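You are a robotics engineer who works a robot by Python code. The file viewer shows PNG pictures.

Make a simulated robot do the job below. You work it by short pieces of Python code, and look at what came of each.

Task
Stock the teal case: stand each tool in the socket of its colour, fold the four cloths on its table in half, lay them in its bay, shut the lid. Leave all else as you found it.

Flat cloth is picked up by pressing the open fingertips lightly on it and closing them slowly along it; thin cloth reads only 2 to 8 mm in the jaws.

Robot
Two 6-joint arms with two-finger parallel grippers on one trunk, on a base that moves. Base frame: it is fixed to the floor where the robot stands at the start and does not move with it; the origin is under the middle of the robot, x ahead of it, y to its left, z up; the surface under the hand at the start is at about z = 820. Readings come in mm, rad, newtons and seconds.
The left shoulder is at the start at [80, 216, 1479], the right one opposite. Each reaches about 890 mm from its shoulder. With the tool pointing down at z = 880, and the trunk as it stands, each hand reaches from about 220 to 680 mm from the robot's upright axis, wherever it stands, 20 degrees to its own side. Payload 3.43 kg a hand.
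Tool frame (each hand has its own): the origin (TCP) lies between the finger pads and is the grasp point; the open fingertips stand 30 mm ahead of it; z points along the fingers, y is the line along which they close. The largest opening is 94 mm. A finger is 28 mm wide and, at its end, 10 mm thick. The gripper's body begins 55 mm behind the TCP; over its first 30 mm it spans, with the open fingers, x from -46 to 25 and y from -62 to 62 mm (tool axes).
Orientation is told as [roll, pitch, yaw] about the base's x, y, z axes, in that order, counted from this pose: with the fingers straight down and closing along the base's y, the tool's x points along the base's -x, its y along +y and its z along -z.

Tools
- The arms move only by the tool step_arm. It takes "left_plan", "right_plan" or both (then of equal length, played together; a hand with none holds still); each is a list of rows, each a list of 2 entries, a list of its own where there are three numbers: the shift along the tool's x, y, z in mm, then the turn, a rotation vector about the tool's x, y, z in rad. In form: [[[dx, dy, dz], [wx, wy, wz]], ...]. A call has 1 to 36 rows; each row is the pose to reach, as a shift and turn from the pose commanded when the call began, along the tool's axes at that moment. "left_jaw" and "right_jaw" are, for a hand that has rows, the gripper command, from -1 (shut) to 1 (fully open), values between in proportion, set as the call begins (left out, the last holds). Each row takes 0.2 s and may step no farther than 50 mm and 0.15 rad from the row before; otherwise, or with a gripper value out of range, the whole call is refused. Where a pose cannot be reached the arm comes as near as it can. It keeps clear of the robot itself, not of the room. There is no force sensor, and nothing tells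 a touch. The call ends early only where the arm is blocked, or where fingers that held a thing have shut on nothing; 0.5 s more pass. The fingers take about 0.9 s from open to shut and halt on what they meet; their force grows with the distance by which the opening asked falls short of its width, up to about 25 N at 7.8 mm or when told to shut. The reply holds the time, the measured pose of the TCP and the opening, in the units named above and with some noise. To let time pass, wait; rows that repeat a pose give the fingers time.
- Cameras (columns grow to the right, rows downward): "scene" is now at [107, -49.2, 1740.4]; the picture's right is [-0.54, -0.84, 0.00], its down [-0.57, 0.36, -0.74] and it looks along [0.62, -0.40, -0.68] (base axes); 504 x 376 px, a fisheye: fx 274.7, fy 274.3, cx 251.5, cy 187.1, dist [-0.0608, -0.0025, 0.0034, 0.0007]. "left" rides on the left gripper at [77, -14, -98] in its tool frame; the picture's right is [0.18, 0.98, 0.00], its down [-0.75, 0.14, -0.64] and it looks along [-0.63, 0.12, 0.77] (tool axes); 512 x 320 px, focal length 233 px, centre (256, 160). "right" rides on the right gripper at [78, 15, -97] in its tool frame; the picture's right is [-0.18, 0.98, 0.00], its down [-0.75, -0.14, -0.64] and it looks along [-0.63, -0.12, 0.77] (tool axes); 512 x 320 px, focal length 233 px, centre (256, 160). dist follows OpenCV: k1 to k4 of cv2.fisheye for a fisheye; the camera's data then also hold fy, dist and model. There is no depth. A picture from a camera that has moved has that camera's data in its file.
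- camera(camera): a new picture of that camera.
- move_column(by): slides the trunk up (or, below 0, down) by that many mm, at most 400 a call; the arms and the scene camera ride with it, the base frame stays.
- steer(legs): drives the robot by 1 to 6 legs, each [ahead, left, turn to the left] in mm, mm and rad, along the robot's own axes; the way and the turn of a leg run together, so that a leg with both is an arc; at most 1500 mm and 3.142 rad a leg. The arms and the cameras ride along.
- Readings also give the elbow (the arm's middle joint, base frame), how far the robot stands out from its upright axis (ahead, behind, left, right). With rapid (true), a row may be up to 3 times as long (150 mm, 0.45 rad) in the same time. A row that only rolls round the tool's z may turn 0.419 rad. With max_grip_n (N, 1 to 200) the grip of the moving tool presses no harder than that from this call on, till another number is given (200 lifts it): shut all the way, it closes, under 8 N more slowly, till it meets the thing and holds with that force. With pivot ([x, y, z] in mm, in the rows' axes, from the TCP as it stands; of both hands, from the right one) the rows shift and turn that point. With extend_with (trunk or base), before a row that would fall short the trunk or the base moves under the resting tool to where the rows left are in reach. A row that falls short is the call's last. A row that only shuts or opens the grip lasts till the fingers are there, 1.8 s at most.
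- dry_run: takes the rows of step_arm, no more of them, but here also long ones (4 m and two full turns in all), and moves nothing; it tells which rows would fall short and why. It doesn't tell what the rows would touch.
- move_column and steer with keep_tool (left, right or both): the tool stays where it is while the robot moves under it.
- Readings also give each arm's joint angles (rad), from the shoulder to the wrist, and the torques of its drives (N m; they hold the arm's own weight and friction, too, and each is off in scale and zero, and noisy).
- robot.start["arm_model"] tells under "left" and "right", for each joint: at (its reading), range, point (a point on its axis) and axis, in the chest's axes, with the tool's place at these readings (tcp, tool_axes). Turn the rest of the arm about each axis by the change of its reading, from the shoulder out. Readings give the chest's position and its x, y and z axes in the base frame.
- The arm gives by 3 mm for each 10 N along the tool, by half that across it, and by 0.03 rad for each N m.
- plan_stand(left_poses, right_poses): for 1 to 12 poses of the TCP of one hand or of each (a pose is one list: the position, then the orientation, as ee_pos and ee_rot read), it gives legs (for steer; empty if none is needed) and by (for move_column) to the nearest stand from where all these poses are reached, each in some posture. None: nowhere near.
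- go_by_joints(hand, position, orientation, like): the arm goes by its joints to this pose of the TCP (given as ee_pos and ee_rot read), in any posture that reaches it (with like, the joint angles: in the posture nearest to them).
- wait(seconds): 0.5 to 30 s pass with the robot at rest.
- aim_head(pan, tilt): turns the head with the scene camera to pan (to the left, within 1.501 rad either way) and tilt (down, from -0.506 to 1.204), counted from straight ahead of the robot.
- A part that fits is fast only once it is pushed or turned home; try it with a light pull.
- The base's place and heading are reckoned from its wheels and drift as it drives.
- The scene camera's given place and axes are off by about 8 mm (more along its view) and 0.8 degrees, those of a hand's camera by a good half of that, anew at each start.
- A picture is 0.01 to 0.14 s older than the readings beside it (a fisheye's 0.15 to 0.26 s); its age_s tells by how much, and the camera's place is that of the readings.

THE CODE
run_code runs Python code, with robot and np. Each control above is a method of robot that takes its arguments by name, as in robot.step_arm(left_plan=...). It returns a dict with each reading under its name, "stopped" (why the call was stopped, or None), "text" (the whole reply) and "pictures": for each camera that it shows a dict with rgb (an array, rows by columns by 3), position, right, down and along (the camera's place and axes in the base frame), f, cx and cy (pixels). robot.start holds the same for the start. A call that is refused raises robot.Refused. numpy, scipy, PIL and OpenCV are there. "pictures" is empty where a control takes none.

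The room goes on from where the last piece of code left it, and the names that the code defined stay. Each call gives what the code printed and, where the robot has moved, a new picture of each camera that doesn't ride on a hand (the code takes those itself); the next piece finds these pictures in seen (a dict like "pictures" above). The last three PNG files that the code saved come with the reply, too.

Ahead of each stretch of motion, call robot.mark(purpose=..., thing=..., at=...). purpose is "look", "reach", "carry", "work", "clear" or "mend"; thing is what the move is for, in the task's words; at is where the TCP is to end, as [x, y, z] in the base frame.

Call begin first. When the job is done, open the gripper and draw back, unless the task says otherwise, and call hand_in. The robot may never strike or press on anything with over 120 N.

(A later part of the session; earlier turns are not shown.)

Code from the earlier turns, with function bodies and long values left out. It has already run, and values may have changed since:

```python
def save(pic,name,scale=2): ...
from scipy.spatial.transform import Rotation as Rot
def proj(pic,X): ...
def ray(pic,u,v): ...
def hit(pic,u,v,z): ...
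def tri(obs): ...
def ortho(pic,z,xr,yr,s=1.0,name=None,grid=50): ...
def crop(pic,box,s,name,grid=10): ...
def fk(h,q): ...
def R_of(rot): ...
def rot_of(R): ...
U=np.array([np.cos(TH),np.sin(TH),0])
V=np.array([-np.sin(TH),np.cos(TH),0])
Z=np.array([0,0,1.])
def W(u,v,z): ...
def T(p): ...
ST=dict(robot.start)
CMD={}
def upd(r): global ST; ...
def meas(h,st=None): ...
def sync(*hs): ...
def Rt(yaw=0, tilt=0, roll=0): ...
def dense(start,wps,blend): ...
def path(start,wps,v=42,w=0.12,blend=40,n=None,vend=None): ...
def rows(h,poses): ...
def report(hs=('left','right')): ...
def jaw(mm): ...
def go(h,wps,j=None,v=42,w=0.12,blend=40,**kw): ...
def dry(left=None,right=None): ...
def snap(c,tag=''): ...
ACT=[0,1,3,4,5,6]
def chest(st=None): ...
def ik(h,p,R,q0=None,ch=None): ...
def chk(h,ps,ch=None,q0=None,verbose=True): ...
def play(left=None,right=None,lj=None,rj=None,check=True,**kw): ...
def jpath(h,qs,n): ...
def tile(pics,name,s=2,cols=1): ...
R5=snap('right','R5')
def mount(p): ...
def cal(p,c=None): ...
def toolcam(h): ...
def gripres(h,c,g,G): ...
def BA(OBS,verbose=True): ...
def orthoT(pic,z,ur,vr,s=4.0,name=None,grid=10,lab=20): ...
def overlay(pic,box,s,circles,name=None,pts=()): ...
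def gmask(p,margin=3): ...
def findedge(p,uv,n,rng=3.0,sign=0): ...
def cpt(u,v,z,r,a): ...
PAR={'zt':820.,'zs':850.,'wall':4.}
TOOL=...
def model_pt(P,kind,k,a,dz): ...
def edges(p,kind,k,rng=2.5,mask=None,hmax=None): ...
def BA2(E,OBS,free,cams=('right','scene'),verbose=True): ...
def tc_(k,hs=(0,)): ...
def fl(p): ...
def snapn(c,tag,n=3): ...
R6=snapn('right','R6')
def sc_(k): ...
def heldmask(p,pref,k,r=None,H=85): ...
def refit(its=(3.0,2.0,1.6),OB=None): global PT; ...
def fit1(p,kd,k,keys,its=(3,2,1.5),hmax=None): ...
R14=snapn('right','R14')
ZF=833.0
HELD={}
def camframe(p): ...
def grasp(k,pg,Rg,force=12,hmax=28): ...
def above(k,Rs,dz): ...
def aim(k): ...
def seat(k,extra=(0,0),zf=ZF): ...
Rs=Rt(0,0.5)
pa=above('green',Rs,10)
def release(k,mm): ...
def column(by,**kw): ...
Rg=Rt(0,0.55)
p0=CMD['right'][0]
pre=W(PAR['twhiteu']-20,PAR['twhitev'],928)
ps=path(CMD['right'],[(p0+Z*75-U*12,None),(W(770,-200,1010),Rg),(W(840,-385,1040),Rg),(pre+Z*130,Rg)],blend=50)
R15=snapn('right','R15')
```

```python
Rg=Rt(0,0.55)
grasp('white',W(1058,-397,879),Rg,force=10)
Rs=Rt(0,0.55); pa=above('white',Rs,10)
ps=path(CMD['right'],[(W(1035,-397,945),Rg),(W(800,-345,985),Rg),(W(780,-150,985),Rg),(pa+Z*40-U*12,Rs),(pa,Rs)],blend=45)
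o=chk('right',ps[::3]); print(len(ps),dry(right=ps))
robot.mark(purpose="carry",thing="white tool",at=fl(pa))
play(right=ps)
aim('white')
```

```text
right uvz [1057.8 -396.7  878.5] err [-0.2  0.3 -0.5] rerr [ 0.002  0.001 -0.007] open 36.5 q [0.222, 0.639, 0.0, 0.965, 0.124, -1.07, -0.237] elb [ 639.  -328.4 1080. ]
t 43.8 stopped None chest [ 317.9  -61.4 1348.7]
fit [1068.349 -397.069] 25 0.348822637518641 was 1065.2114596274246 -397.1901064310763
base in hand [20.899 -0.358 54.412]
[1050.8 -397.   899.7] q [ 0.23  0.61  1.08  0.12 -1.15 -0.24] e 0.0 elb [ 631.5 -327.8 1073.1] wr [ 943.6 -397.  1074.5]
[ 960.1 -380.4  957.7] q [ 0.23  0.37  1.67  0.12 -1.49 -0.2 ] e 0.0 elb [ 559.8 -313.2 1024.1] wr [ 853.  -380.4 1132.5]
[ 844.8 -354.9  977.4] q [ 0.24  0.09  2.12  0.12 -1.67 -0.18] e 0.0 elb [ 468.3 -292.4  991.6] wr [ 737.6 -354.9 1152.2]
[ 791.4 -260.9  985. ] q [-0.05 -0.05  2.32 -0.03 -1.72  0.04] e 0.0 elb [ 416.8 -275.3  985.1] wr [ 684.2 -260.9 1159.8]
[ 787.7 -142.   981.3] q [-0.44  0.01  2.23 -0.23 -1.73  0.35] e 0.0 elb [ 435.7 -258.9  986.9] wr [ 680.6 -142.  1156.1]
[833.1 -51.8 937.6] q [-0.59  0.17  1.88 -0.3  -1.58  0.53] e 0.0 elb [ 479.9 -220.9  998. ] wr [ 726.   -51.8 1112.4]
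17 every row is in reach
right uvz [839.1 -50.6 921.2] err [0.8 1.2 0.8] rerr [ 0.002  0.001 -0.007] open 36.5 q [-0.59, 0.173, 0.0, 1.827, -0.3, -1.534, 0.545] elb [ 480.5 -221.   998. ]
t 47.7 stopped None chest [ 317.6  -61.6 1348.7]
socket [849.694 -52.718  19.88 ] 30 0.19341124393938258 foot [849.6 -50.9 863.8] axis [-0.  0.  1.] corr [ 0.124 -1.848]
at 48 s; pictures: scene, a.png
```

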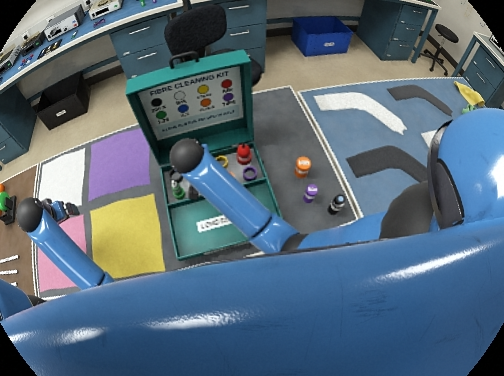

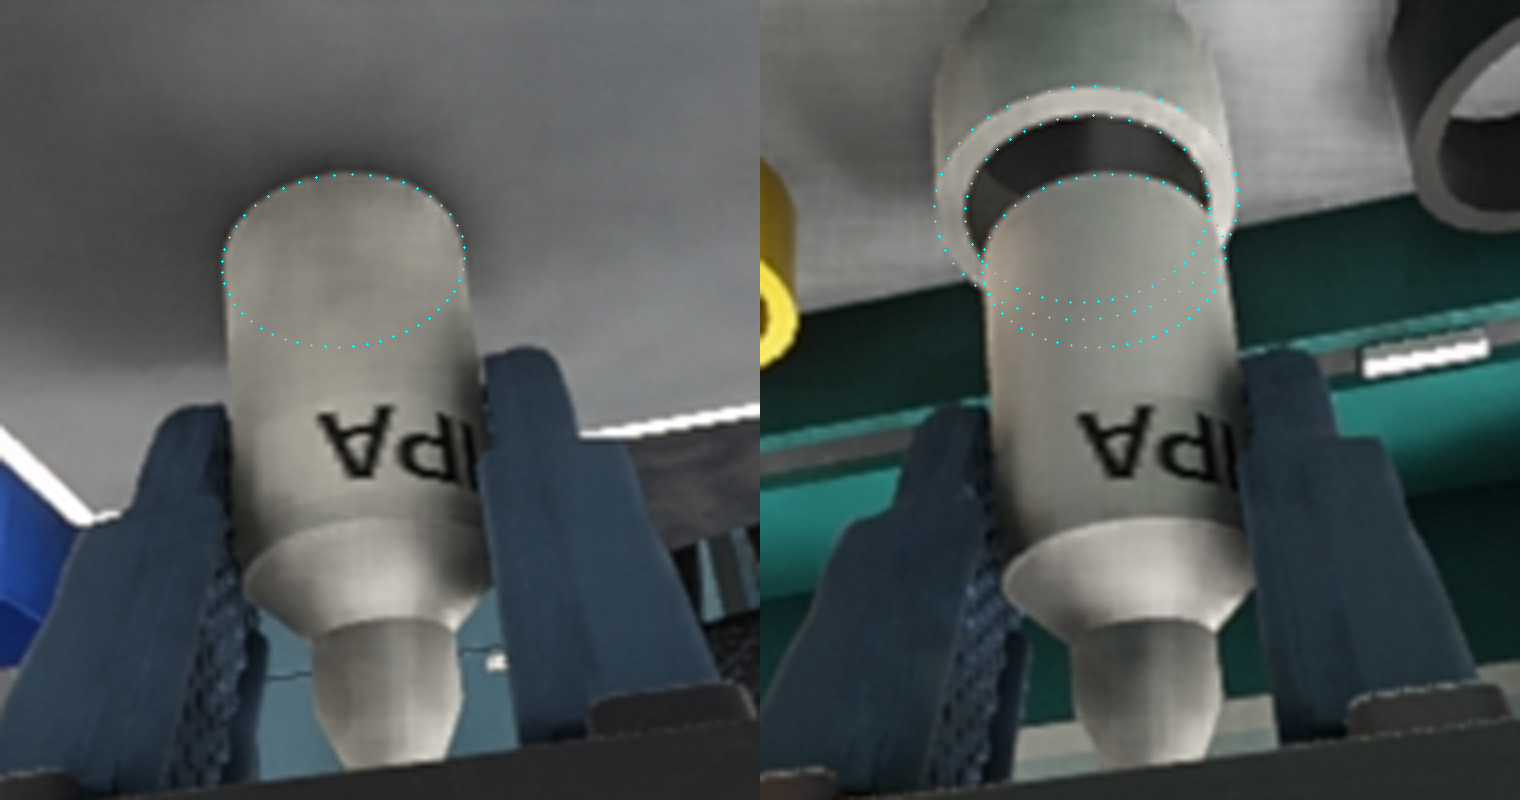

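```python
p=HELD['pic']
PAR['twhiteu']=1067.5
for hm in (20,28): print(fit1(p,'t','white',['twhiteu','twhitev','twhiter'],hmax=hm),fit1(p,'t','white',['twhiteu','twhitev','twhiter','zt'],hmax=hm))
PAR['twhiter']=18.6
print(fit1(p,'t','white',['twhiteu','twhitev'],hmax=28))
PAR['twhiteu']=1065.5
for q in (R5,R6,R14,R15): print(fit1(q,'t','white',['twhiteu','twhitev']),fit1(q,'t','white',['twhiteu','twhitev','twhiter']))
tile([overlay(p,(190,20,310,200),6,[(u,-397.05,821.2+h,18.6) for h in (0,53)]) for u in (1066,1067.5)],'a.png',1,2)
```

```text
(array([1067.735, -397.063,   18.794]), 31, 0.08295326461516908) (array([ 479849.688,  -66224.523,   75176.444, -417469.38 ]), 33, 0.0016263471001156653)
(array([1067.721, -397.071,   18.783]), 25, 0.07000058897083705) (array([ 1785745.023,  -245770.674,   280171.173, -1558372.842]), 33, 0.0015572419615966823)
(array([1067.473, -397.067]), 25, 0.13602518187036133)
(array([1065.35 , -397.025]), 31, 0.41947314781391826) (array([1066.531, -397.305,   19.317]), 32, 0.1349181489240273)
(array([1063.523, -396.775]), 28, 0.4812611825888052) (array([1066.104, -397.133,   19.321]), 29, 0.19096137483516895)
(array([1065.309, -397.385]), 21, 0.18541202209334343) (array([1066.346, -396.893,   19.368]), 22, 0.08643871770945671)
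(array([1064.654, -396.649]), 21, 0.524959312016048) (array([1066.503, -396.855,   19.297]), 24, 0.09373564582637067)
at 48 s; pictures: a.png
```

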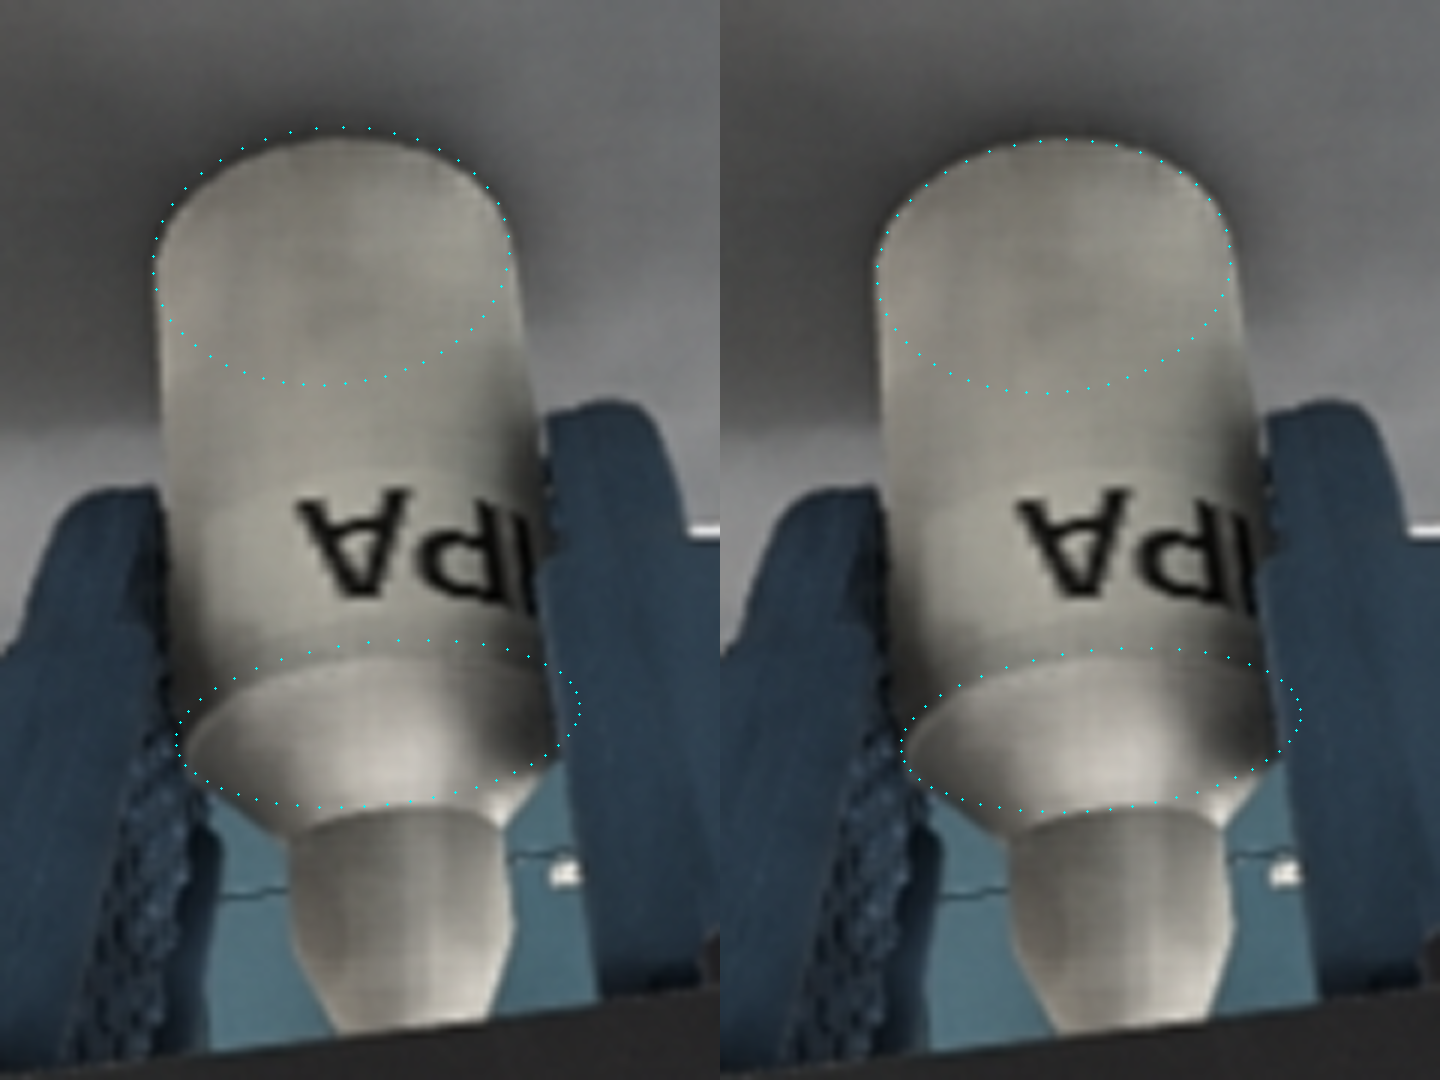

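```python
PAR['twhiter']=18.8
seat('white',extra=(0.5,0),zf=833.3)
```

```text
right uvz [839.9 -52.1 890.8] err [0.9 1.5 0.9] rerr [ 0.001  0.002 -0.008] open 36.5 q [-0.585, 0.15, 0.0, 1.759, -0.3, -1.447, 0.567] elb [ 473.7 -225.7  996. ]
t 48.9 stopped None chest [ 317.9  -61.3 1348.6]
[-0.88, 12.64, -0.07, 8.55, -0.2, 0.73, 0.03] [0.36, 12.95, -0.1, 8.38, -0.09, 0.67, -0.01]
at 49 s; pictures: scene, a.png
```

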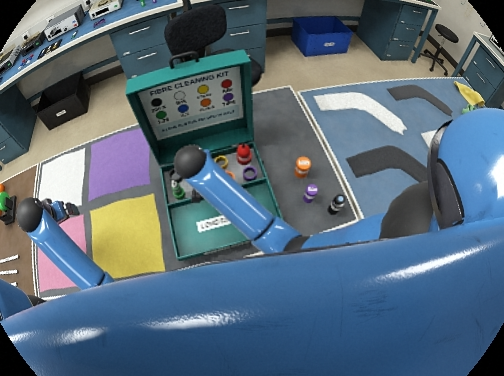

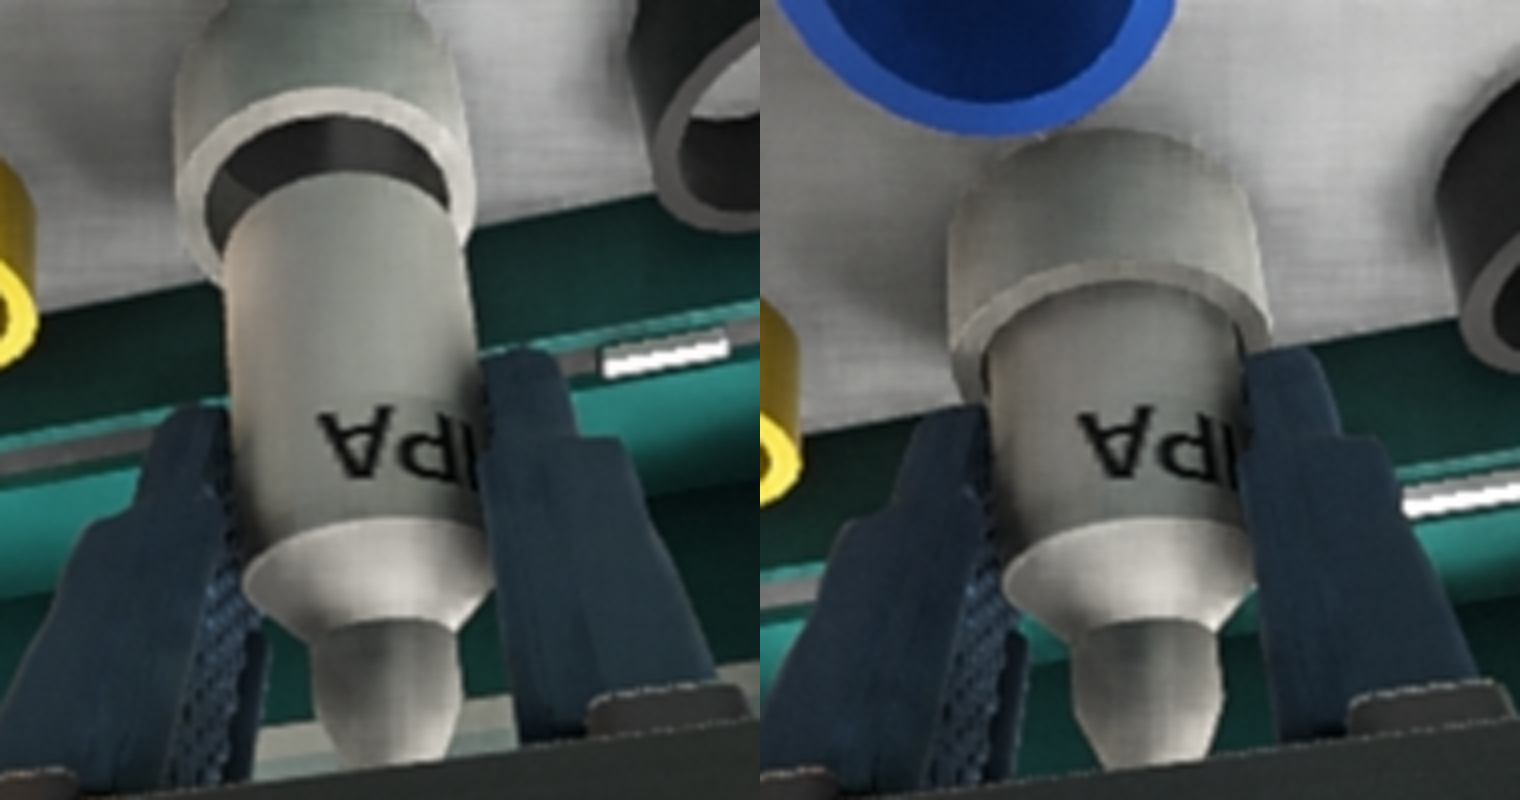

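```python
def boxpts(xs,ys,zs,st=7):
    g=[np.linspace(a,b,max(2,int(np.ceil(abs(b-a)/st))+1)) for a,b in (xs,ys,zs)]
    X=np.stack(np.meshgrid(*g,indexing='ij'),-1); m=np.zeros(X.shape[:3],bool); m[[0,-1]]=1; m[:,[0,-1]]=1; m[:,:,[0,-1]]=1
    return X[m]
def handpts(o,h='right'):
    s=1 if h=='right' else -1; d={}
    d['fing']=np.vstack([boxpts((-14,14),(q*o/2,q*(o/2+t)),z) for q in (1,-1) for t,z in ((10,(8,30)),(19,(-20,8)),(24,(-55,-20)))])
    w=max(54,o/2+18)
    d['body']=np.vstack([boxpts((-46,25),(-w,w),(-85,-55),9),boxpts((-48,35),(-54,54),(-130,-85),10)])
    d['cam']=boxpts((35,100),(s*15-24,s*15+24),(-125,-78),9)
    return d
def sd_box(X,c,half,R=np.eye(3)):
    q=np.abs((X-c)@R)-half; return np.linalg.norm(np.maximum(q,0),axis=1)+np.minimum(q.max(1),0)
def sd_cyl(X,u,v,r,z0,z1):
    a=np.hypot(X[:,0]-u,X[:,1]-v)-r; b=np.abs(X[:,2]-(z0+z1)/2)-(z1-z0)/2
    return np.hypot(np.maximum(a,0),np.maximum(b,0))+np.minimum(np.maximum(a,b),0)
HT={'red':85,'green':83,'white':85,'blue':83,'yellow':78,'orange':61,'purple':60,'black':88}
PAR.update(tblacku=603.,tblackv=-408.,tblackr=16.5,tpurpleu=666.5,tpurplev=-346.,tpurpler=15.5)
TOOL['black']=(603,-408,16.5,30)
IN={'red','green','white'}
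Rl=Rot.from_euler('y',0.088).as_matrix(); TM=np.stack([U,V,Z],1)
def obstacles(skip=()):
    ob={'lid':lambda X:sd_box(X,np.array([887,-90,866])+Rl@[32,0,152],np.array([32,156,153]),Rl),
        'tray':lambda X:sd_box(X,np.array([735,-90,841]),np.array([151,156,12])),
        'table':lambda X:sd_box(X,np.array([840,90,790]),np.array([300,570,31]))}
    for k in HT:
        if k in skip: continue
        if k in IN: u,v,z0=PAR['s'+k+'u'],PAR['s'+k+'v'],833
        else: u,v,z0=PAR['t'+k+'u'],PAR['t'+k+'v'],821
        r=PAR['t'+k+'r']+1
        if k in('red','green','white','blue'): ob[k]=lambda X,u=u,v=v,r=r,z0=z0,k=k:np.minimum(sd_cyl(X,u,v,r,z0,z0+66),sd_cyl(X,u,v,7,z0,z0+HT[k]))
        else: ob[k]=lambda X,u=u,v=v,r=r,z0=z0,k=k:sd_cyl(X,u,v,r,z0,z0+HT[k])
    return ob
def clear(h,ps,o,skip=(),ch=None,held=None,lim=25,q0=None):
    hp=handpts(o,h); ob=obstacles(skip); best={}; q=q0; emax=0; qs=[]
    if held is not None: hp['held']=held
    for i,(p,R) in enumerate(ps):
        q,e,pts=ik(h,p,R,q,ch); emax=max(emax,e); qs.append(q[ACT])
        parts={n:((X@R.T+p)@TM,0) for n,X in hp.items()}
        seg=lambda a,b:(a+np.linspace(0,1,25)[:,None]*(b-a))@TM
        parts['wrist']=(seg(p-130*R[:,2],pts[5]),42); parts['fore']=(seg(pts[5],pts[3]),40); parts['upper']=(seg(pts[3],pts[1]),55)
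        for n,(X,r) in parts.items():
            for m,f in ob.items():
                d=f(X).min()-r
                if d<best.get((n,m),(1e9,))[0]: best[(n,m)]=(d,i)
    qs=np.array(qs)
    print('ikerr %.1f'%emax,'q',np.round(qs.min(0),2),np.round(qs.max(0),2),{n+'-'+m:(round(d),i) for (n,m),(d,i) in best.items() if d<lim})
def gpose(k,psi,tau,z,back=15):
    R=Rt(psi,tau); hd=np.cos(psi)*U+np.sin(psi)*V
    return W(PAR['t'+k+'u'],PAR['t'+k+'v'],z)-hd*back*np.sin(tau),R
for psi in (0.25,0.4,0.55):
    print('blue',psi); clear('right',[gpose('blue',psi,0.55,879)],36,skip=['blue'])
c,C=chest()
for psi in (0.7,0.9,1.1,1.3):
  for tau in (0.55,0.7):
    print('yellow',psi,tau); clear('right',[gpose('yellow',psi,tau,880)],44,skip=['blue','yellow'])
```

```text
blue 0.25
ikerr 0.0 q [ 0.07  0.6   1.03  0.18 -1.11 -0.35] [ 0.07  0.6   1.03  0.18 -1.11 -0.35] {'fing-yellow': (7, 0), 'body-lid': (6, 0), 'cam-lid': (22, 0), 'wrist-lid': (17, 0), 'fore-lid': (21, 0)}
blue 0.4
ikerr 0.0 q [ 0.1   0.63  0.99  0.28 -1.13 -0.55] [ 0.1   0.63  0.99  0.28 -1.13 -0.55] {'fing-yellow': (6, 0), 'body-lid': (19, 0)}
blue 0.55
ikerr 0.0 q [ 0.12  0.67  0.92  0.36 -1.16 -0.74] [ 0.12  0.67  0.92  0.36 -1.16 -0.74] {'fing-yellow': (7, 0)}
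yellow 0.7 0.55
ikerr 0.0 q [ 0.04  0.65  0.95  0.39 -1.2  -0.81] [ 0.04  0.65  0.95  0.39 -1.2  -0.81] {'body-lid': (-7, 0), 'cam-lid': (6, 0), 'wrist-lid': (-1, 0), 'fore-lid': (9, 0)}
yellow 0.7 0.7
ikerr 0.0 q [ 0.08  0.58  1.01  0.52 -1.11 -0.89] [ 0.08  0.58  1.01  0.52 -1.11 -0.89] {'body-lid': (-7, 0), 'cam-lid': (7, 0), 'wrist-lid': (1, 0)}
yellow 0.9 0.55
ikerr 0.0 q [ 0.07  0.73  0.81  0.47 -1.24 -1.05] [ 0.07  0.73  0.81  0.47 -1.24 -1.05] {'body-lid': (4, 0), 'cam-lid': (23, 0), 'wrist-lid': (16, 0), 'fore-lid': (22, 0)}
yellow 0.9 0.7
ikerr 0.0 q [ 0.11  0.67  0.85  0.63 -1.18 -1.14] [ 0.11  0.67  0.85  0.63 -1.18 -1.14] {'body-lid': (5, 0), 'wrist-lid': (19, 0)}
yellow 1.1 0.55
ikerr 0.0 q [ 0.09  0.85  0.58  0.54 -1.25 -1.31] [ 0.09  0.85  0.58  0.54 -1.25 -1.31] {'body-lid': (17, 0)}
yellow 1.1 0.7
ikerr 0.0 q [ 0.13  0.81  0.59  0.7  -1.22 -1.41] [ 0.13  0.81  0.59  0.7  -1.22 -1.41] {'body-lid': (17, 0)}
yellow 1.3 0.55
ikerr 6.4 q [ 0.1   1.03  0.22  0.58 -1.18 -1.59] [ 0.1   1.03  0.22  0.58 -1.18 -1.59] {}
yellow 1.3 0.7
ikerr 9.4 q [ 0.14  1.    0.22  0.75 -1.18 -1.7 ] [ 0.14  1.    0.22  0.75 -1.18 -1.7 ] {}
at 49 s; pictures: none, as the robot has not moved
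```

```python
p,R=CMD['right']; CMD['right']=(p+W(0.4,1.1,0.8),Rot.from_rotvec([0,0,-0.006]).as_matrix()@R)
pg,Rg=gpose('blue',0.45,0.55,879); hd=np.cos(0.45)*U+np.sin(0.45)*V
pre=pg+Z*42-hd*10; p0=CMD['right'][0]
ps=path(CMD['right'],[(p0+Z*75-U*25,None),(W(790,-200,985),Rt(0.1,0.55)),(W(830,-370,985),Rt(0.3,0.55)),(W(990,-345,960),Rg),(pre,Rg)],blend=45)
clear('right',ps,52,skip=['white']); clear('right',ps[-3:]+path(ps[-1],[(pg,Rg)],v=15),37,skip=['blue']); print(len(ps),dry(right=ps))
```

```text
ikerr 0.0 q [-0.61 -0.03  1.15 -0.31 -1.75 -0.6 ] [ 0.34  0.61  2.29  0.33 -1.29  0.55] {'fing-blue': (15, 15), 'fing-yellow': (8, 15), 'body-lid': (21, 15)}
ikerr 0.0 q [ 0.11  0.51  0.97  0.29 -1.46 -0.61] [ 0.2   0.64  1.4   0.32 -1.14 -0.57] {'fing-yellow': (6, 6), 'body-lid': (21, 2)}
16 every row is in reach
at 49 s; pictures: scene
```

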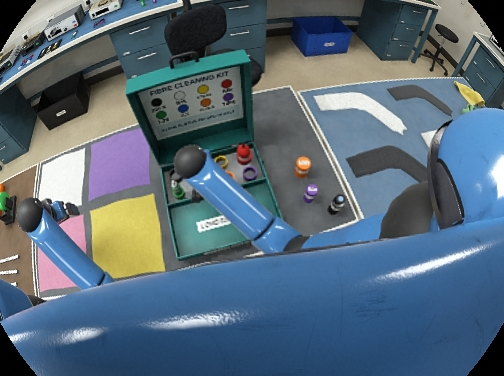

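```python
release('white',52)
go('right',[(p0+Z*72-U*24,None)],quiet=True)
ps=path(CMD['right'],[(W(790,-200,985),Rt(0.1,0.55)),(W(830,-370,985),Rt(0.3,0.55)),(W(990,-345,960),Rg),(pre,Rg)],blend=45)
robot.mark(purpose="reach",thing="blue tool",at=fl(pre))
play(right=ps,rj=38)
R16=snapn('right','R16')
print(fit1(R16,'t','blue',['tblueu','tbluev']),fit1(R16,'t','blue',['tblueu','tbluev','tbluer']))
print(fit1(R16,'t','yellow',['tyellowu','tyellowv']),fit1(R16,'t','yellow',['tyellowu','tyellowv','tyellowr']))
overlay(R16,(100,0,512,220),3,tc_('blue',(0,52))+tc_('yellow',(0,60,76)),'b.png')
```

```text
right uvz [1049.2 -289.2  920.2] err [ 1.   0.4 -0.8] rerr [0.004 0.007 0.004] open 39.4 q [0.115, 0.614, 0.0, 1.143, 0.293, -1.299, -0.574] elb [ 636.5 -301.6 1074. ]
t 54.4 stopped None chest [ 318.2  -61.1 1348.6]
(array([1065.283, -280.794]), 29, 0.5143620307234686) (array([1066.233, -280.401,   13.36 ]), 32, 0.14082492091398335)
(array([1055.779, -221.6  ]), 32, 0.2479316517945237) (array([1055.823, -221.566,   14.84 ]), 32, 0.253466032857033)
at 54 s; pictures: scene, b.png
```

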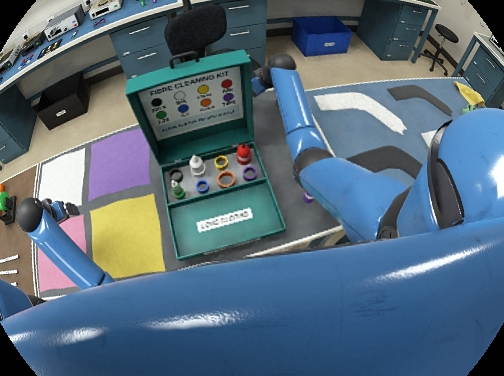

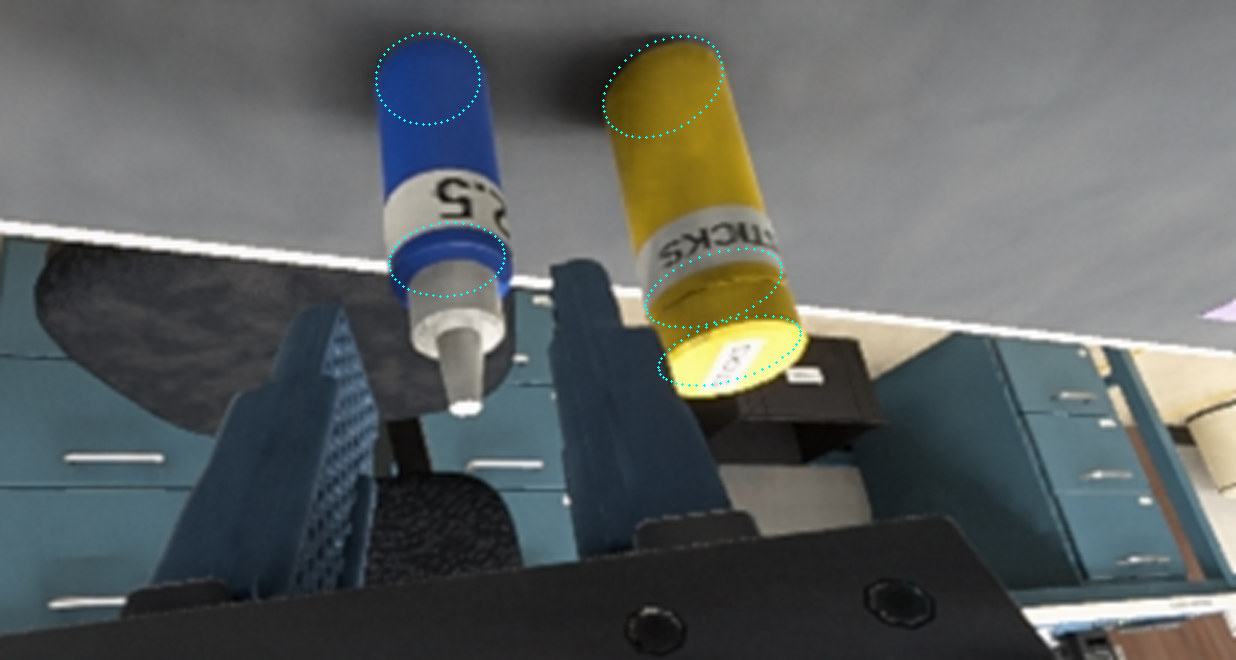

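```python
PAR.update(tblueu=1066.2,tbluev=-280.5,tbluer=13.3,tyellowu=1055.8,tyellowv=-221.6,tyellowr=14.8)
def grasp(k,pg,Rg,force=12,hmax=28):
    robot.mark(purpose="reach",thing=k+" tool",at=fl(pg))
    go('right',[(pg,Rg)],v=25,quiet=True)
    play(right=[CMD['right']],rj=0,max_grip_n=force)
    p=snapn('right','g_'+k)
    x,n,e=fit1(p,'t',k,['t'+k+'u','t'+k+'v','t'+k+'r'],hmax=hmax); print('fit',x,n,e,'was',PAR['t'+k+'u'],PAR['t'+k+'v'],PAR['t'+k+'r'])
    if abs(x[2]-PAR['t'+k+'r'])>1.5 or n<12: raise RuntimeError('bad fit')
    PAR['t'+k+'r']=x[2]; PAR['t'+k+'u']=x[0]; PAR['t'+k+'v']=x[1]
    c,A=camframe(p); t,R=meas('right'); B=W(x[0],x[1],PAR['zt'])
    HELD.update(k=k,pic=p,cam=A.T@(B-c),axis=A.T@Z,tool=R.T@(B-t),taxis=R.T@Z,uv=x)
    a=np.linspace(0,2*np.pi,12); HELD['pts']=np.array([R.T@(cpt(x[0],x[1],PAR['zt']+h,x[2],q)-t) for h in (0,15,30,50) for q in a])
    print('base in hand',HELD['tool'])
    return p
pg,Rg=gpose('blue',0.45,0.55,879); pg=pg-W(0.5,0.3,-0.5)
grasp('blue',pg,Rg)
Rs=Rt(0,0.55); pa=above('blue',Rs,10)
ps=path(CMD['right'],[(pg+Z*60-hd*25,Rg),(W(960,-355,965),Rg),(W(800,-360,985),Rt(0.2,0.55)),(W(735,-190,985),Rs),(pa+Z*40-U*15,Rs),(pa,Rs)],blend=45)
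clear('right',ps,27,skip=['blue'],held=HELD['pts']); print(len(ps),dry(right=ps))
robot.mark(purpose="carry",thing="blue tool",at=fl(pa))
play(right=ps)
PAR['sbluer']=14.5
aim('blue')
```

```text
right uvz [1059.1 -283.4  879.2] err [ 0.5  0.8 -0.3] rerr [0.002 0.006 0.003] open 26.2 q [0.103, 0.649, 0.0, 0.949, 0.304, -1.141, -0.611] elb [ 646.6 -300.  1083. ]
t 56.9 stopped None chest [ 317.6  -61.3 1348.7]
fit [1066.075 -279.861   13.329] 28 0.0768895138150732 was 1066.2 -280.5 13.3
base in hand [23.353  0.036 53.698]
ikerr 0.0 q [-0.7  -0.16  1.08 -0.35 -1.75 -0.61] [ 0.32  0.61  2.42  0.34 -1.23  0.61] {'fing-yellow': (15, 0), 'body-lid': (21, 1), 'held-tray': (10, 16), 'held-table': (22, 0)}
17 every row is in reach
right uvz [778.  -52.1 921.1] err [ 0.5 -0.3  0. ] rerr [0.004 0.001 0.005] open 26.2 q [-0.681, 0.038, 0.0, 1.993, -0.333, -1.588, 0.602] elb [ 438.9 -244.   988. ]
t 60.8 stopped None chest [ 317.8  -61.6 1348.7]
socket [786.3   -52.286  13.965] 34 0.29207939783529213 foot [785.7 -52.3 863.1] axis [-0.003  0.002  1.   ] corr [ 0.633 -0.025]
at 61 s; pictures: scene, a.png
```

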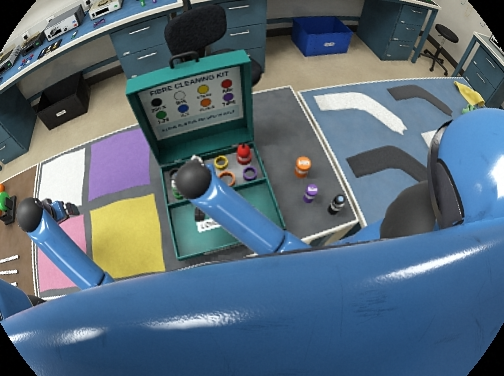

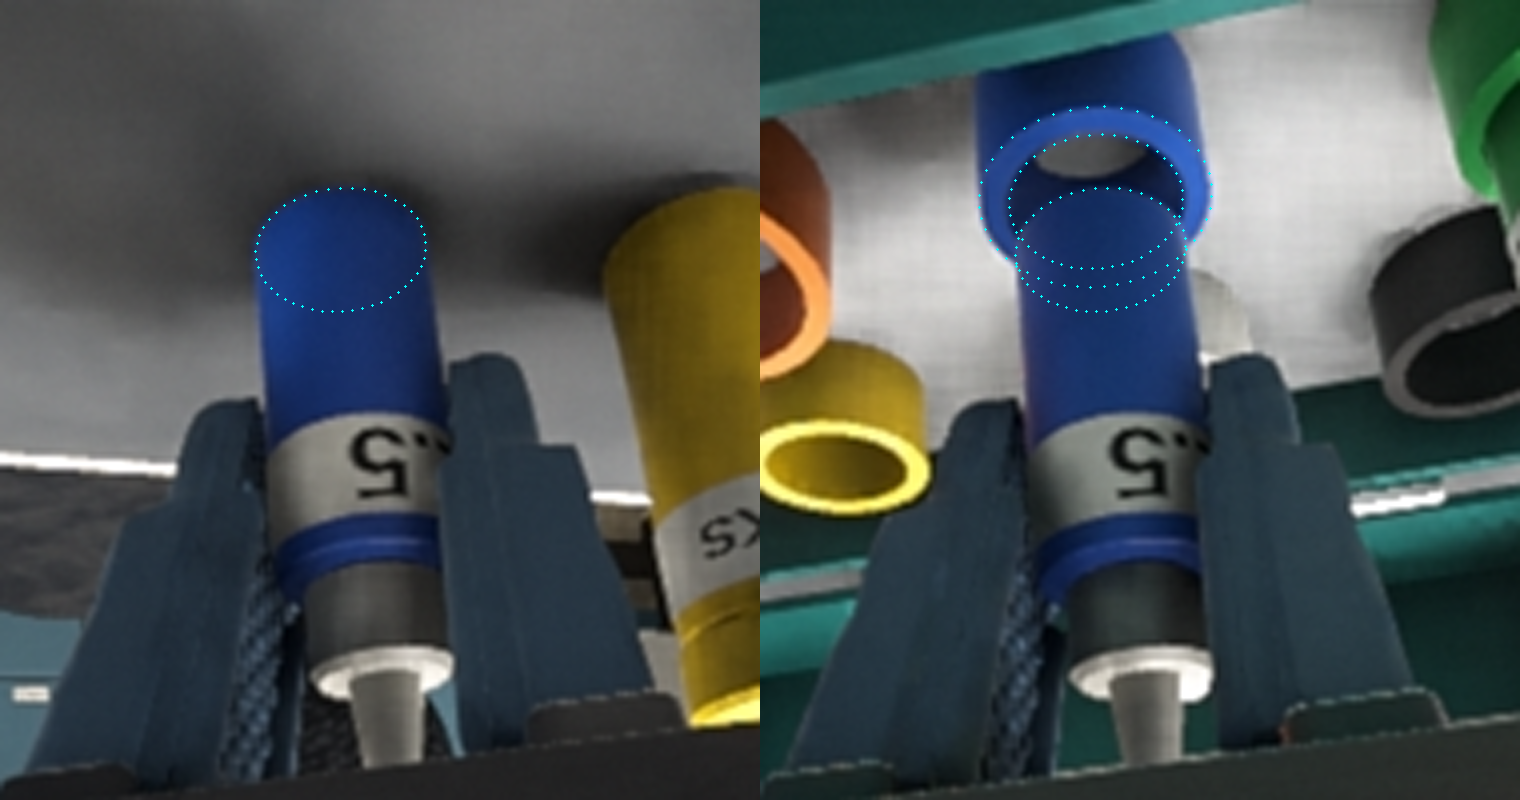

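```python
seat('blue',zf=833.3); IN.add('blue')
psi=1.1; pg,Rg=gpose('yellow',psi,0.57,882); hd=np.cos(psi)*U+np.sin(psi)*V
pre=pg+Z*38-hd*14; p0=CMD['right'][0]
wy=[(p0+Z*72-U*24,None),(W(780,-200,980),Rt(0.15,0.55)),(W(850,-385,985),Rt(0.5,0.55)),(W(1020,-335,960),Rt(0.95,0.57)),(pre,Rg)]
ps=path(CMD['right'],wy,blend=45)
clear('right',ps,46,skip=['blue']); clear('right',path(ps[-1],[(pg,Rg)],v=15),46,skip=['yellow']); print(len(ps),dry(right=ps))
```

```text
right uvz [778.6 -52.4 891.3] err [ 0.5 -0.5  0.1] rerr [0.002 0.001 0.004] open 26.2 q [-0.679, 0.016, 0.0, 1.923, -0.333, -1.499, 0.632] elb [ 432.5 -249.6  987. ]
t 62.0 stopped None chest [ 317.7  -61.4 1348.7]
[-1.09, 10.63, 0.36, 7.33, -0.2, 0.59, 0.11] [0.28, 10.22, 0.05, 7.98, -0.14, 0.53, 0.07]
ikerr 0.0 q [-0.71 -0.07  0.83 -0.35 -1.8  -1.24] [ 0.4   0.78  2.31  0.54 -1.41  0.63] {'fing-green': (22, 0), 'fing-yellow': (7, 17), 'body-lid': (14, 17)}
ikerr 0.0 q [ 0.09  0.79  0.58  0.54 -1.38 -1.32] [ 0.11  0.85  0.79  0.56 -1.24 -1.25] {'body-lid': (15, 0)}
18 every row is in reach
at 62 s; pictures: scene, a.png
```

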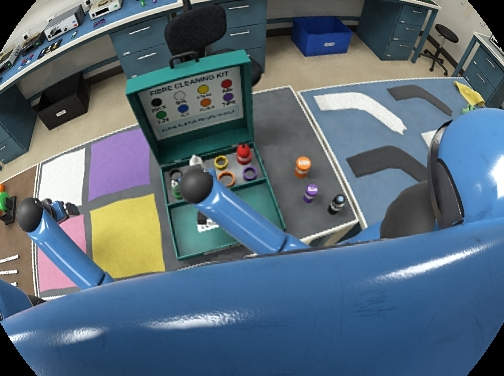

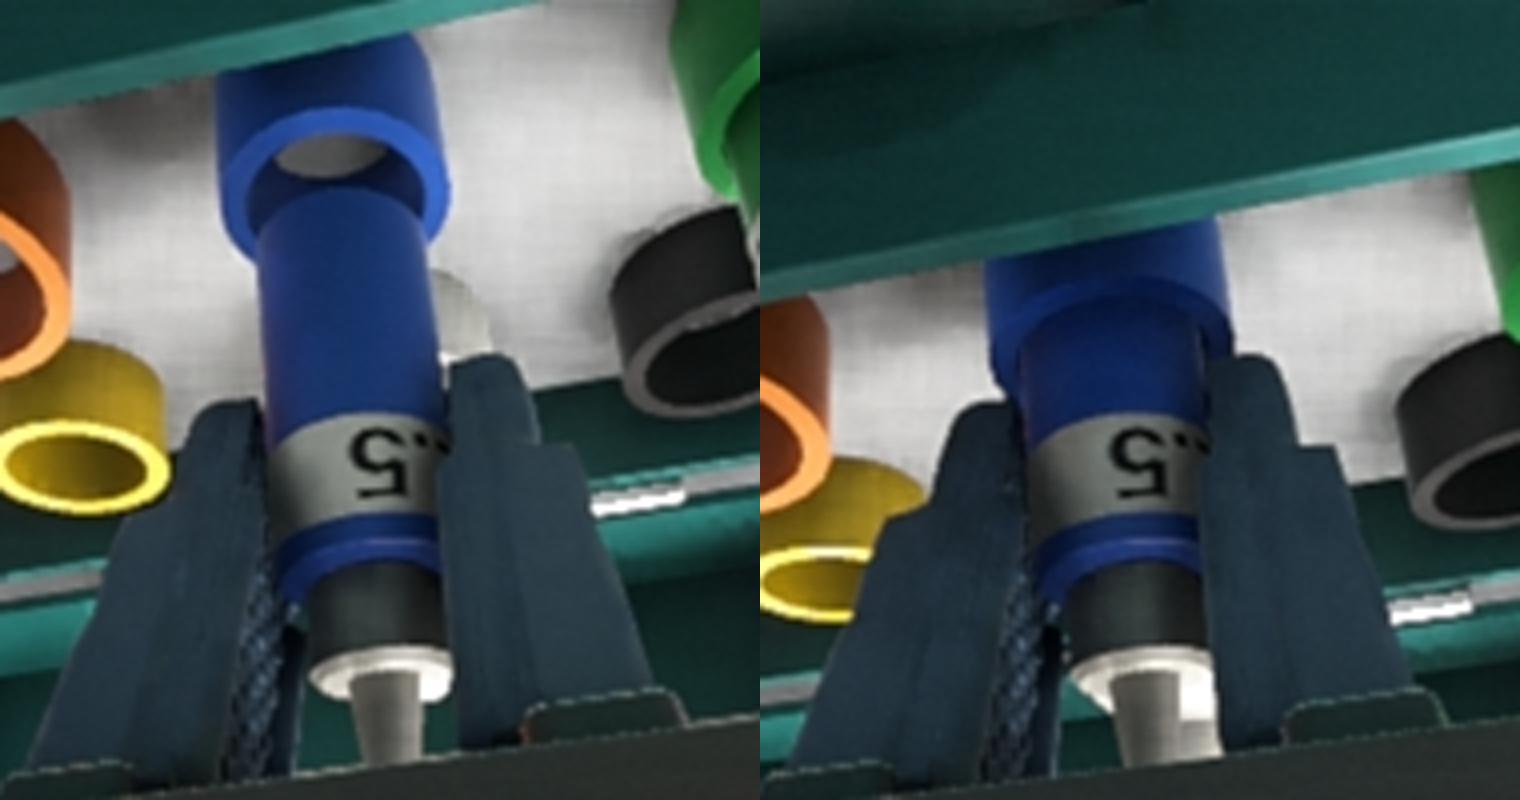

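```python
psi=1.13; pg,Rg=gpose('yellow',psi,0.57,891,back=7); hd=np.cos(psi)*U+np.sin(psi)*V
pre=pg+Z*30-hd*26
wy=[(p0+Z*72-U*24,None),(W(780,-200,980),Rt(0.15,0.55)),(W(850,-385,985),Rt(0.5,0.55)),(W(1025,-335,955),Rt(0.97,0.57)),(pre,Rg)]
ps=path(CMD['right'],wy,blend=45)
clear('right',ps+path(ps[-1],[(pg,Rg)],v=15),47,skip=['blue','yellow'])
release('blue',47)
robot.mark(purpose="reach",thing="yellow tool",at=fl(pre))
play(right=ps)
R17=snapn('right','R17')
print(fit1(R17,'t','yellow',['tyellowu','tyellowv']),fit1(R17,'t','yellow',['tyellowu','tyellowv','tyellowr']))
overlay(R17,(0,0,512,320),3,tc_('yellow',(0,60,78)),'b.png',pts=[W(948,-246,865),W(953,-246,915),W(948,66,865)])
```

```text
ikerr 0.0 q [-0.71 -0.07  0.57 -0.35 -1.8  -1.34] [ 0.4   0.87  2.31  0.56 -1.27  0.63] {'fing-green': (22, 0), 'body-lid': (15, 17)}
right uvz [1044.3 -247.6  920.4] err [ 1.2  1.  -0.6] rerr [-0.001  0.001  0.004] open 47.0 q [0.126, 0.791, 0.0, 0.813, 0.543, -1.429, -1.283] elb [ 680.2 -309.8 1120. ]
t 67.3 stopped None chest [ 317.9  -61.6 1348.6]
(array([1055.61 , -220.853]), 32, 0.20609000289889493) (array([1055.484, -221.081,   14.603]), 32, 0.12287680795010258)
at 67 s; pictures: scene, b.png
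```

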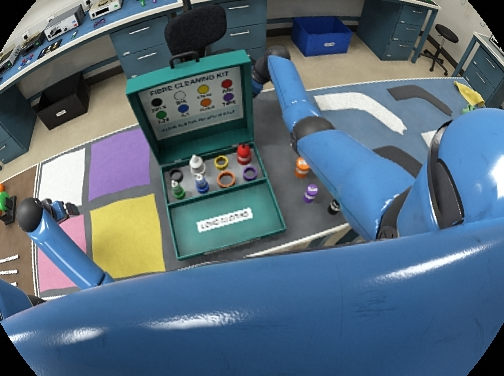

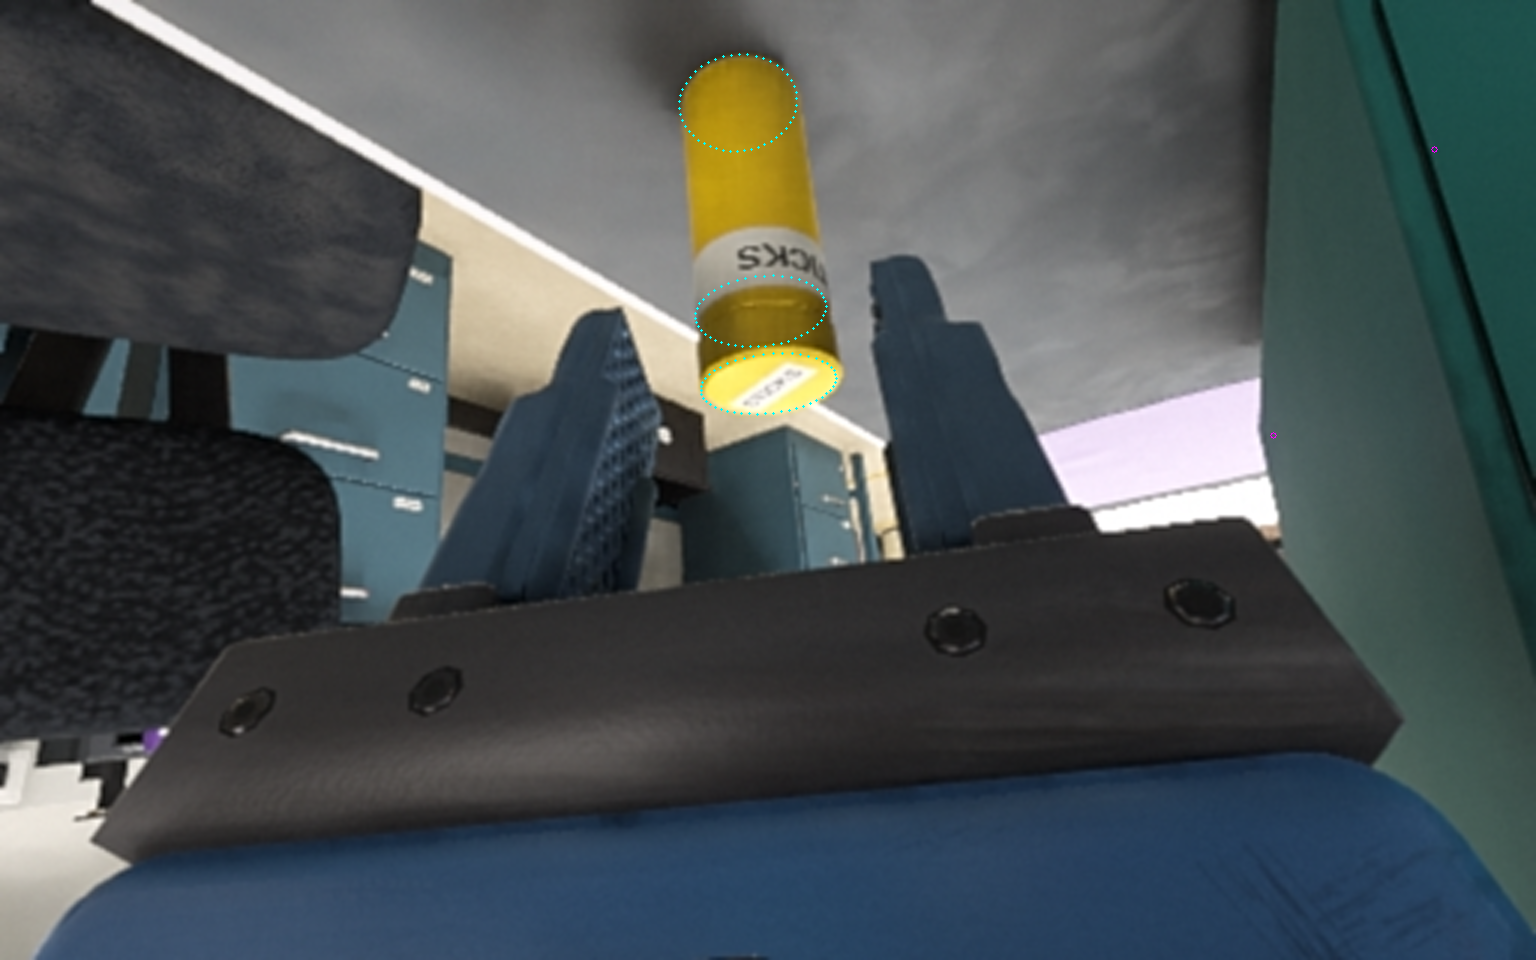

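```python
PAR.update(tyellowu=1055.5,tyellowv=-221.1,tyellowr=14.6)
pg,Rg=gpose('yellow',psi,0.57,891,back=7); pg=pg-W(0.8,0.7,-0.4)
grasp('yellow',pg,Rg,hmax=36)
Rs=Rt(0,0.57); pa=above('yellow',Rs,10)
ps=path(CMD['right'],[(pg+Z*35-hd*35,Rg),(W(1025,-335,958),Rt(0.97,0.57)),(W(830,-385,985),Rt(0.45,0.57)),(W(750,-230,980),Rt(0.05,0.57)),(W(775,-128,965),Rs),(pa+Z*14-U*6,Rs),(pa,Rs)],blend=40)
clear('right',ps+[(pa-Z*30,Rs)],32,skip=['yellow'],held=HELD['pts']); print(len(ps),dry(right=ps))
```

```text
right uvz [1053.7 -224.4  890.6] err [ 0.6  0.8 -0.8] rerr [0.001 0.002 0.003] open 33.2 q [0.087, 0.864, 0.0, 0.578, 0.557, -1.271, -1.333] elb [ 697.9 -300.  1141. ]
t 70.6 stopped None chest [ 317.7  -61.4 1348.7]
fit [1055.325 -221.157   14.741] 33 0.17254178714305599 was 1055.5 -221.1 14.6
base in hand [34.318 -0.232 60.47 ]
ikerr 0.0 q [-0.47 -0.16  0.74 -0.25 -1.79 -1.3 ] [ 0.41  0.81  2.4   0.55 -1.37  0.39] {'fing-lid': (16, 18), 'fing-tray': (17, 18), 'fing-red': (21, 18), 'fing-white': (19, 18), 'body-lid': (16, 0), 'body-blue': (24, 18), 'held-lid': (24, 17), 'held-tray': (-5, 18), 'held-table': (12, 18)}
18 every row is in reach
at 71 s; pictures: scene
```

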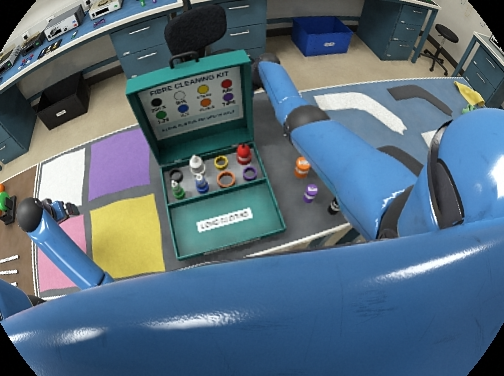

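```python
robot.mark(purpose="carry",thing="yellow tool",at=fl(pa))
play(right=ps)
aim('yellow')
```

```text
right uvz [ 845.  -125.8  932.8] err [0.2 0.1 0.3] rerr [ 0.001 -0.002  0.004] open 33.2 q [-0.412, 0.089, 0.0, 1.965, -0.218, -1.524, 0.367] elb [ 461.9 -248.2  991. ]
t 74.6 stopped None chest [ 317.2  -61.3 1348.7]
socket [ 848.242 -126.447   15.604] 29 0.1798467053076271 foot [ 847.8 -126.2  863.5] axis [-0.001 -0.001  1.   ] corr [ 0.426 -0.222]
at 75 s; pictures: scene, a.png
```

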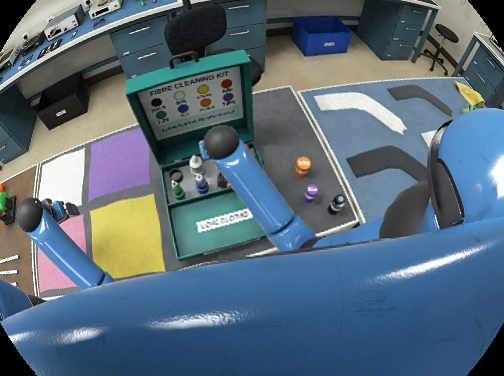

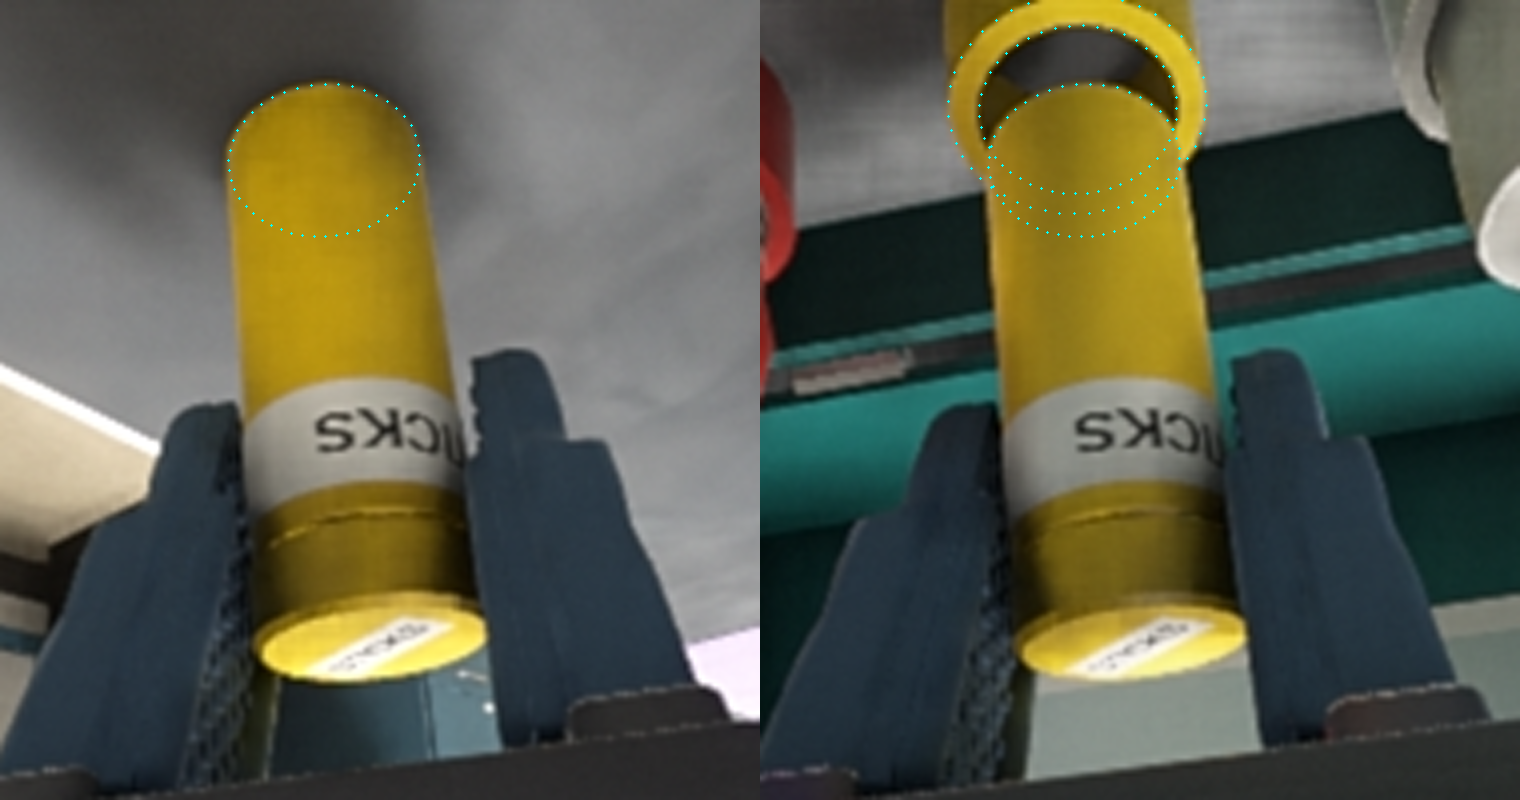

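```python
seat('yellow',zf=833.3); IN.add('yellow')
for psi,tau in [(0,0),(0,0.1),(0,0.2),(0.8,0.2),(1.3,0.3),(1.57,0.3),(1.57,0.4),(1.2,0.45)]:
    pg,Rg=gpose('black',psi,tau,890,back=8)
    ps=path(CMD['right'],[(W(780,-150,970),None),(W(680,-380,960),Rt(psi*0.7,max(tau,0.3))),(pg+Z*45,Rg),(pg,Rg)])
    t=dry(right=ps); print(psi,tau,len(ps),t[:170])
```

```text
right uvz [ 846.3 -126.1  902.7] err [1.  0.1 0.4] rerr [ 0.002 -0.002  0.005] open 33.2 q [-0.41, 0.065, 0.0, 1.895, -0.218, -1.431, 0.386] elb [ 453.8 -252.3  990. ]
t 76.0 stopped None chest [ 317.7  -61.1 1348.7]
[0.24, 10.5, 0.17, 8.19, -0.03, 0.58, 0.05] [-0.12, 11.14, 0.03, 8.1, -0.1, 0.82, 0.06]
0 0 13 right hand would fall short: row 10, 11, 12, 13 (row 10: joint 5 at its end (1 is at the shoulder); short by 29.0 mm and 0.105 rad; no clear posture reaches the last pose
0 0.1 13 right hand would fall short: row 10, 11, 12, 13 (row 10: joint 5 at its end (1 is at the shoulder); short by 6.0 mm and 0.017 rad; no clear posture reaches the last pose 
0 0.2 13 right hand would fall short: row 11, 12, 13 (row 11: the arm would meet the robot's body; short by 5.0 mm and 0.0 rad; no clear posture reaches the last pose from here; i
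0.8 0.2 13 right hand would fall short: row 9, 10, 11, 12, 13 (row 9: joint 5 at its end (1 is at the shoulder); short by 23.0 mm and 0.07 rad; no clear posture reaches the last pos
1.3 0.3 16 right hand would fall short: row 10, 11, 12, 13, 14, 15, 16 (row 10: joint 5 at its end (1 is at the shoulder); short by 28.0 mm and 0.105 rad; the last pose is in reach 
1.57 0.3 18 right hand would fall short: row 10, 11, 12, 13, 14, 15, 16, 17, 18 (row 10: joint 5 at its end (1 is at the shoulder); short by 9.0 mm and 0.035 rad; the last pose is in
1.57 0.4 18 right hand would fall short: row 11, 12, 13, 14, 15, 16, 17, 18 (row 11: joint 5 at its end (1 is at the shoulder); short by 26.0 mm and 0.122 rad; the last pose is in re
1.2 0.45 15 right hand would fall short: row 10, 11, 12, 13, 14, 15 (row 10: joint 5 at its end (1 is at the shoulder); short by 16.0 mm and 0.07 rad; the last pose is in reach with
at 76 s; pictures: scene, a.png
```

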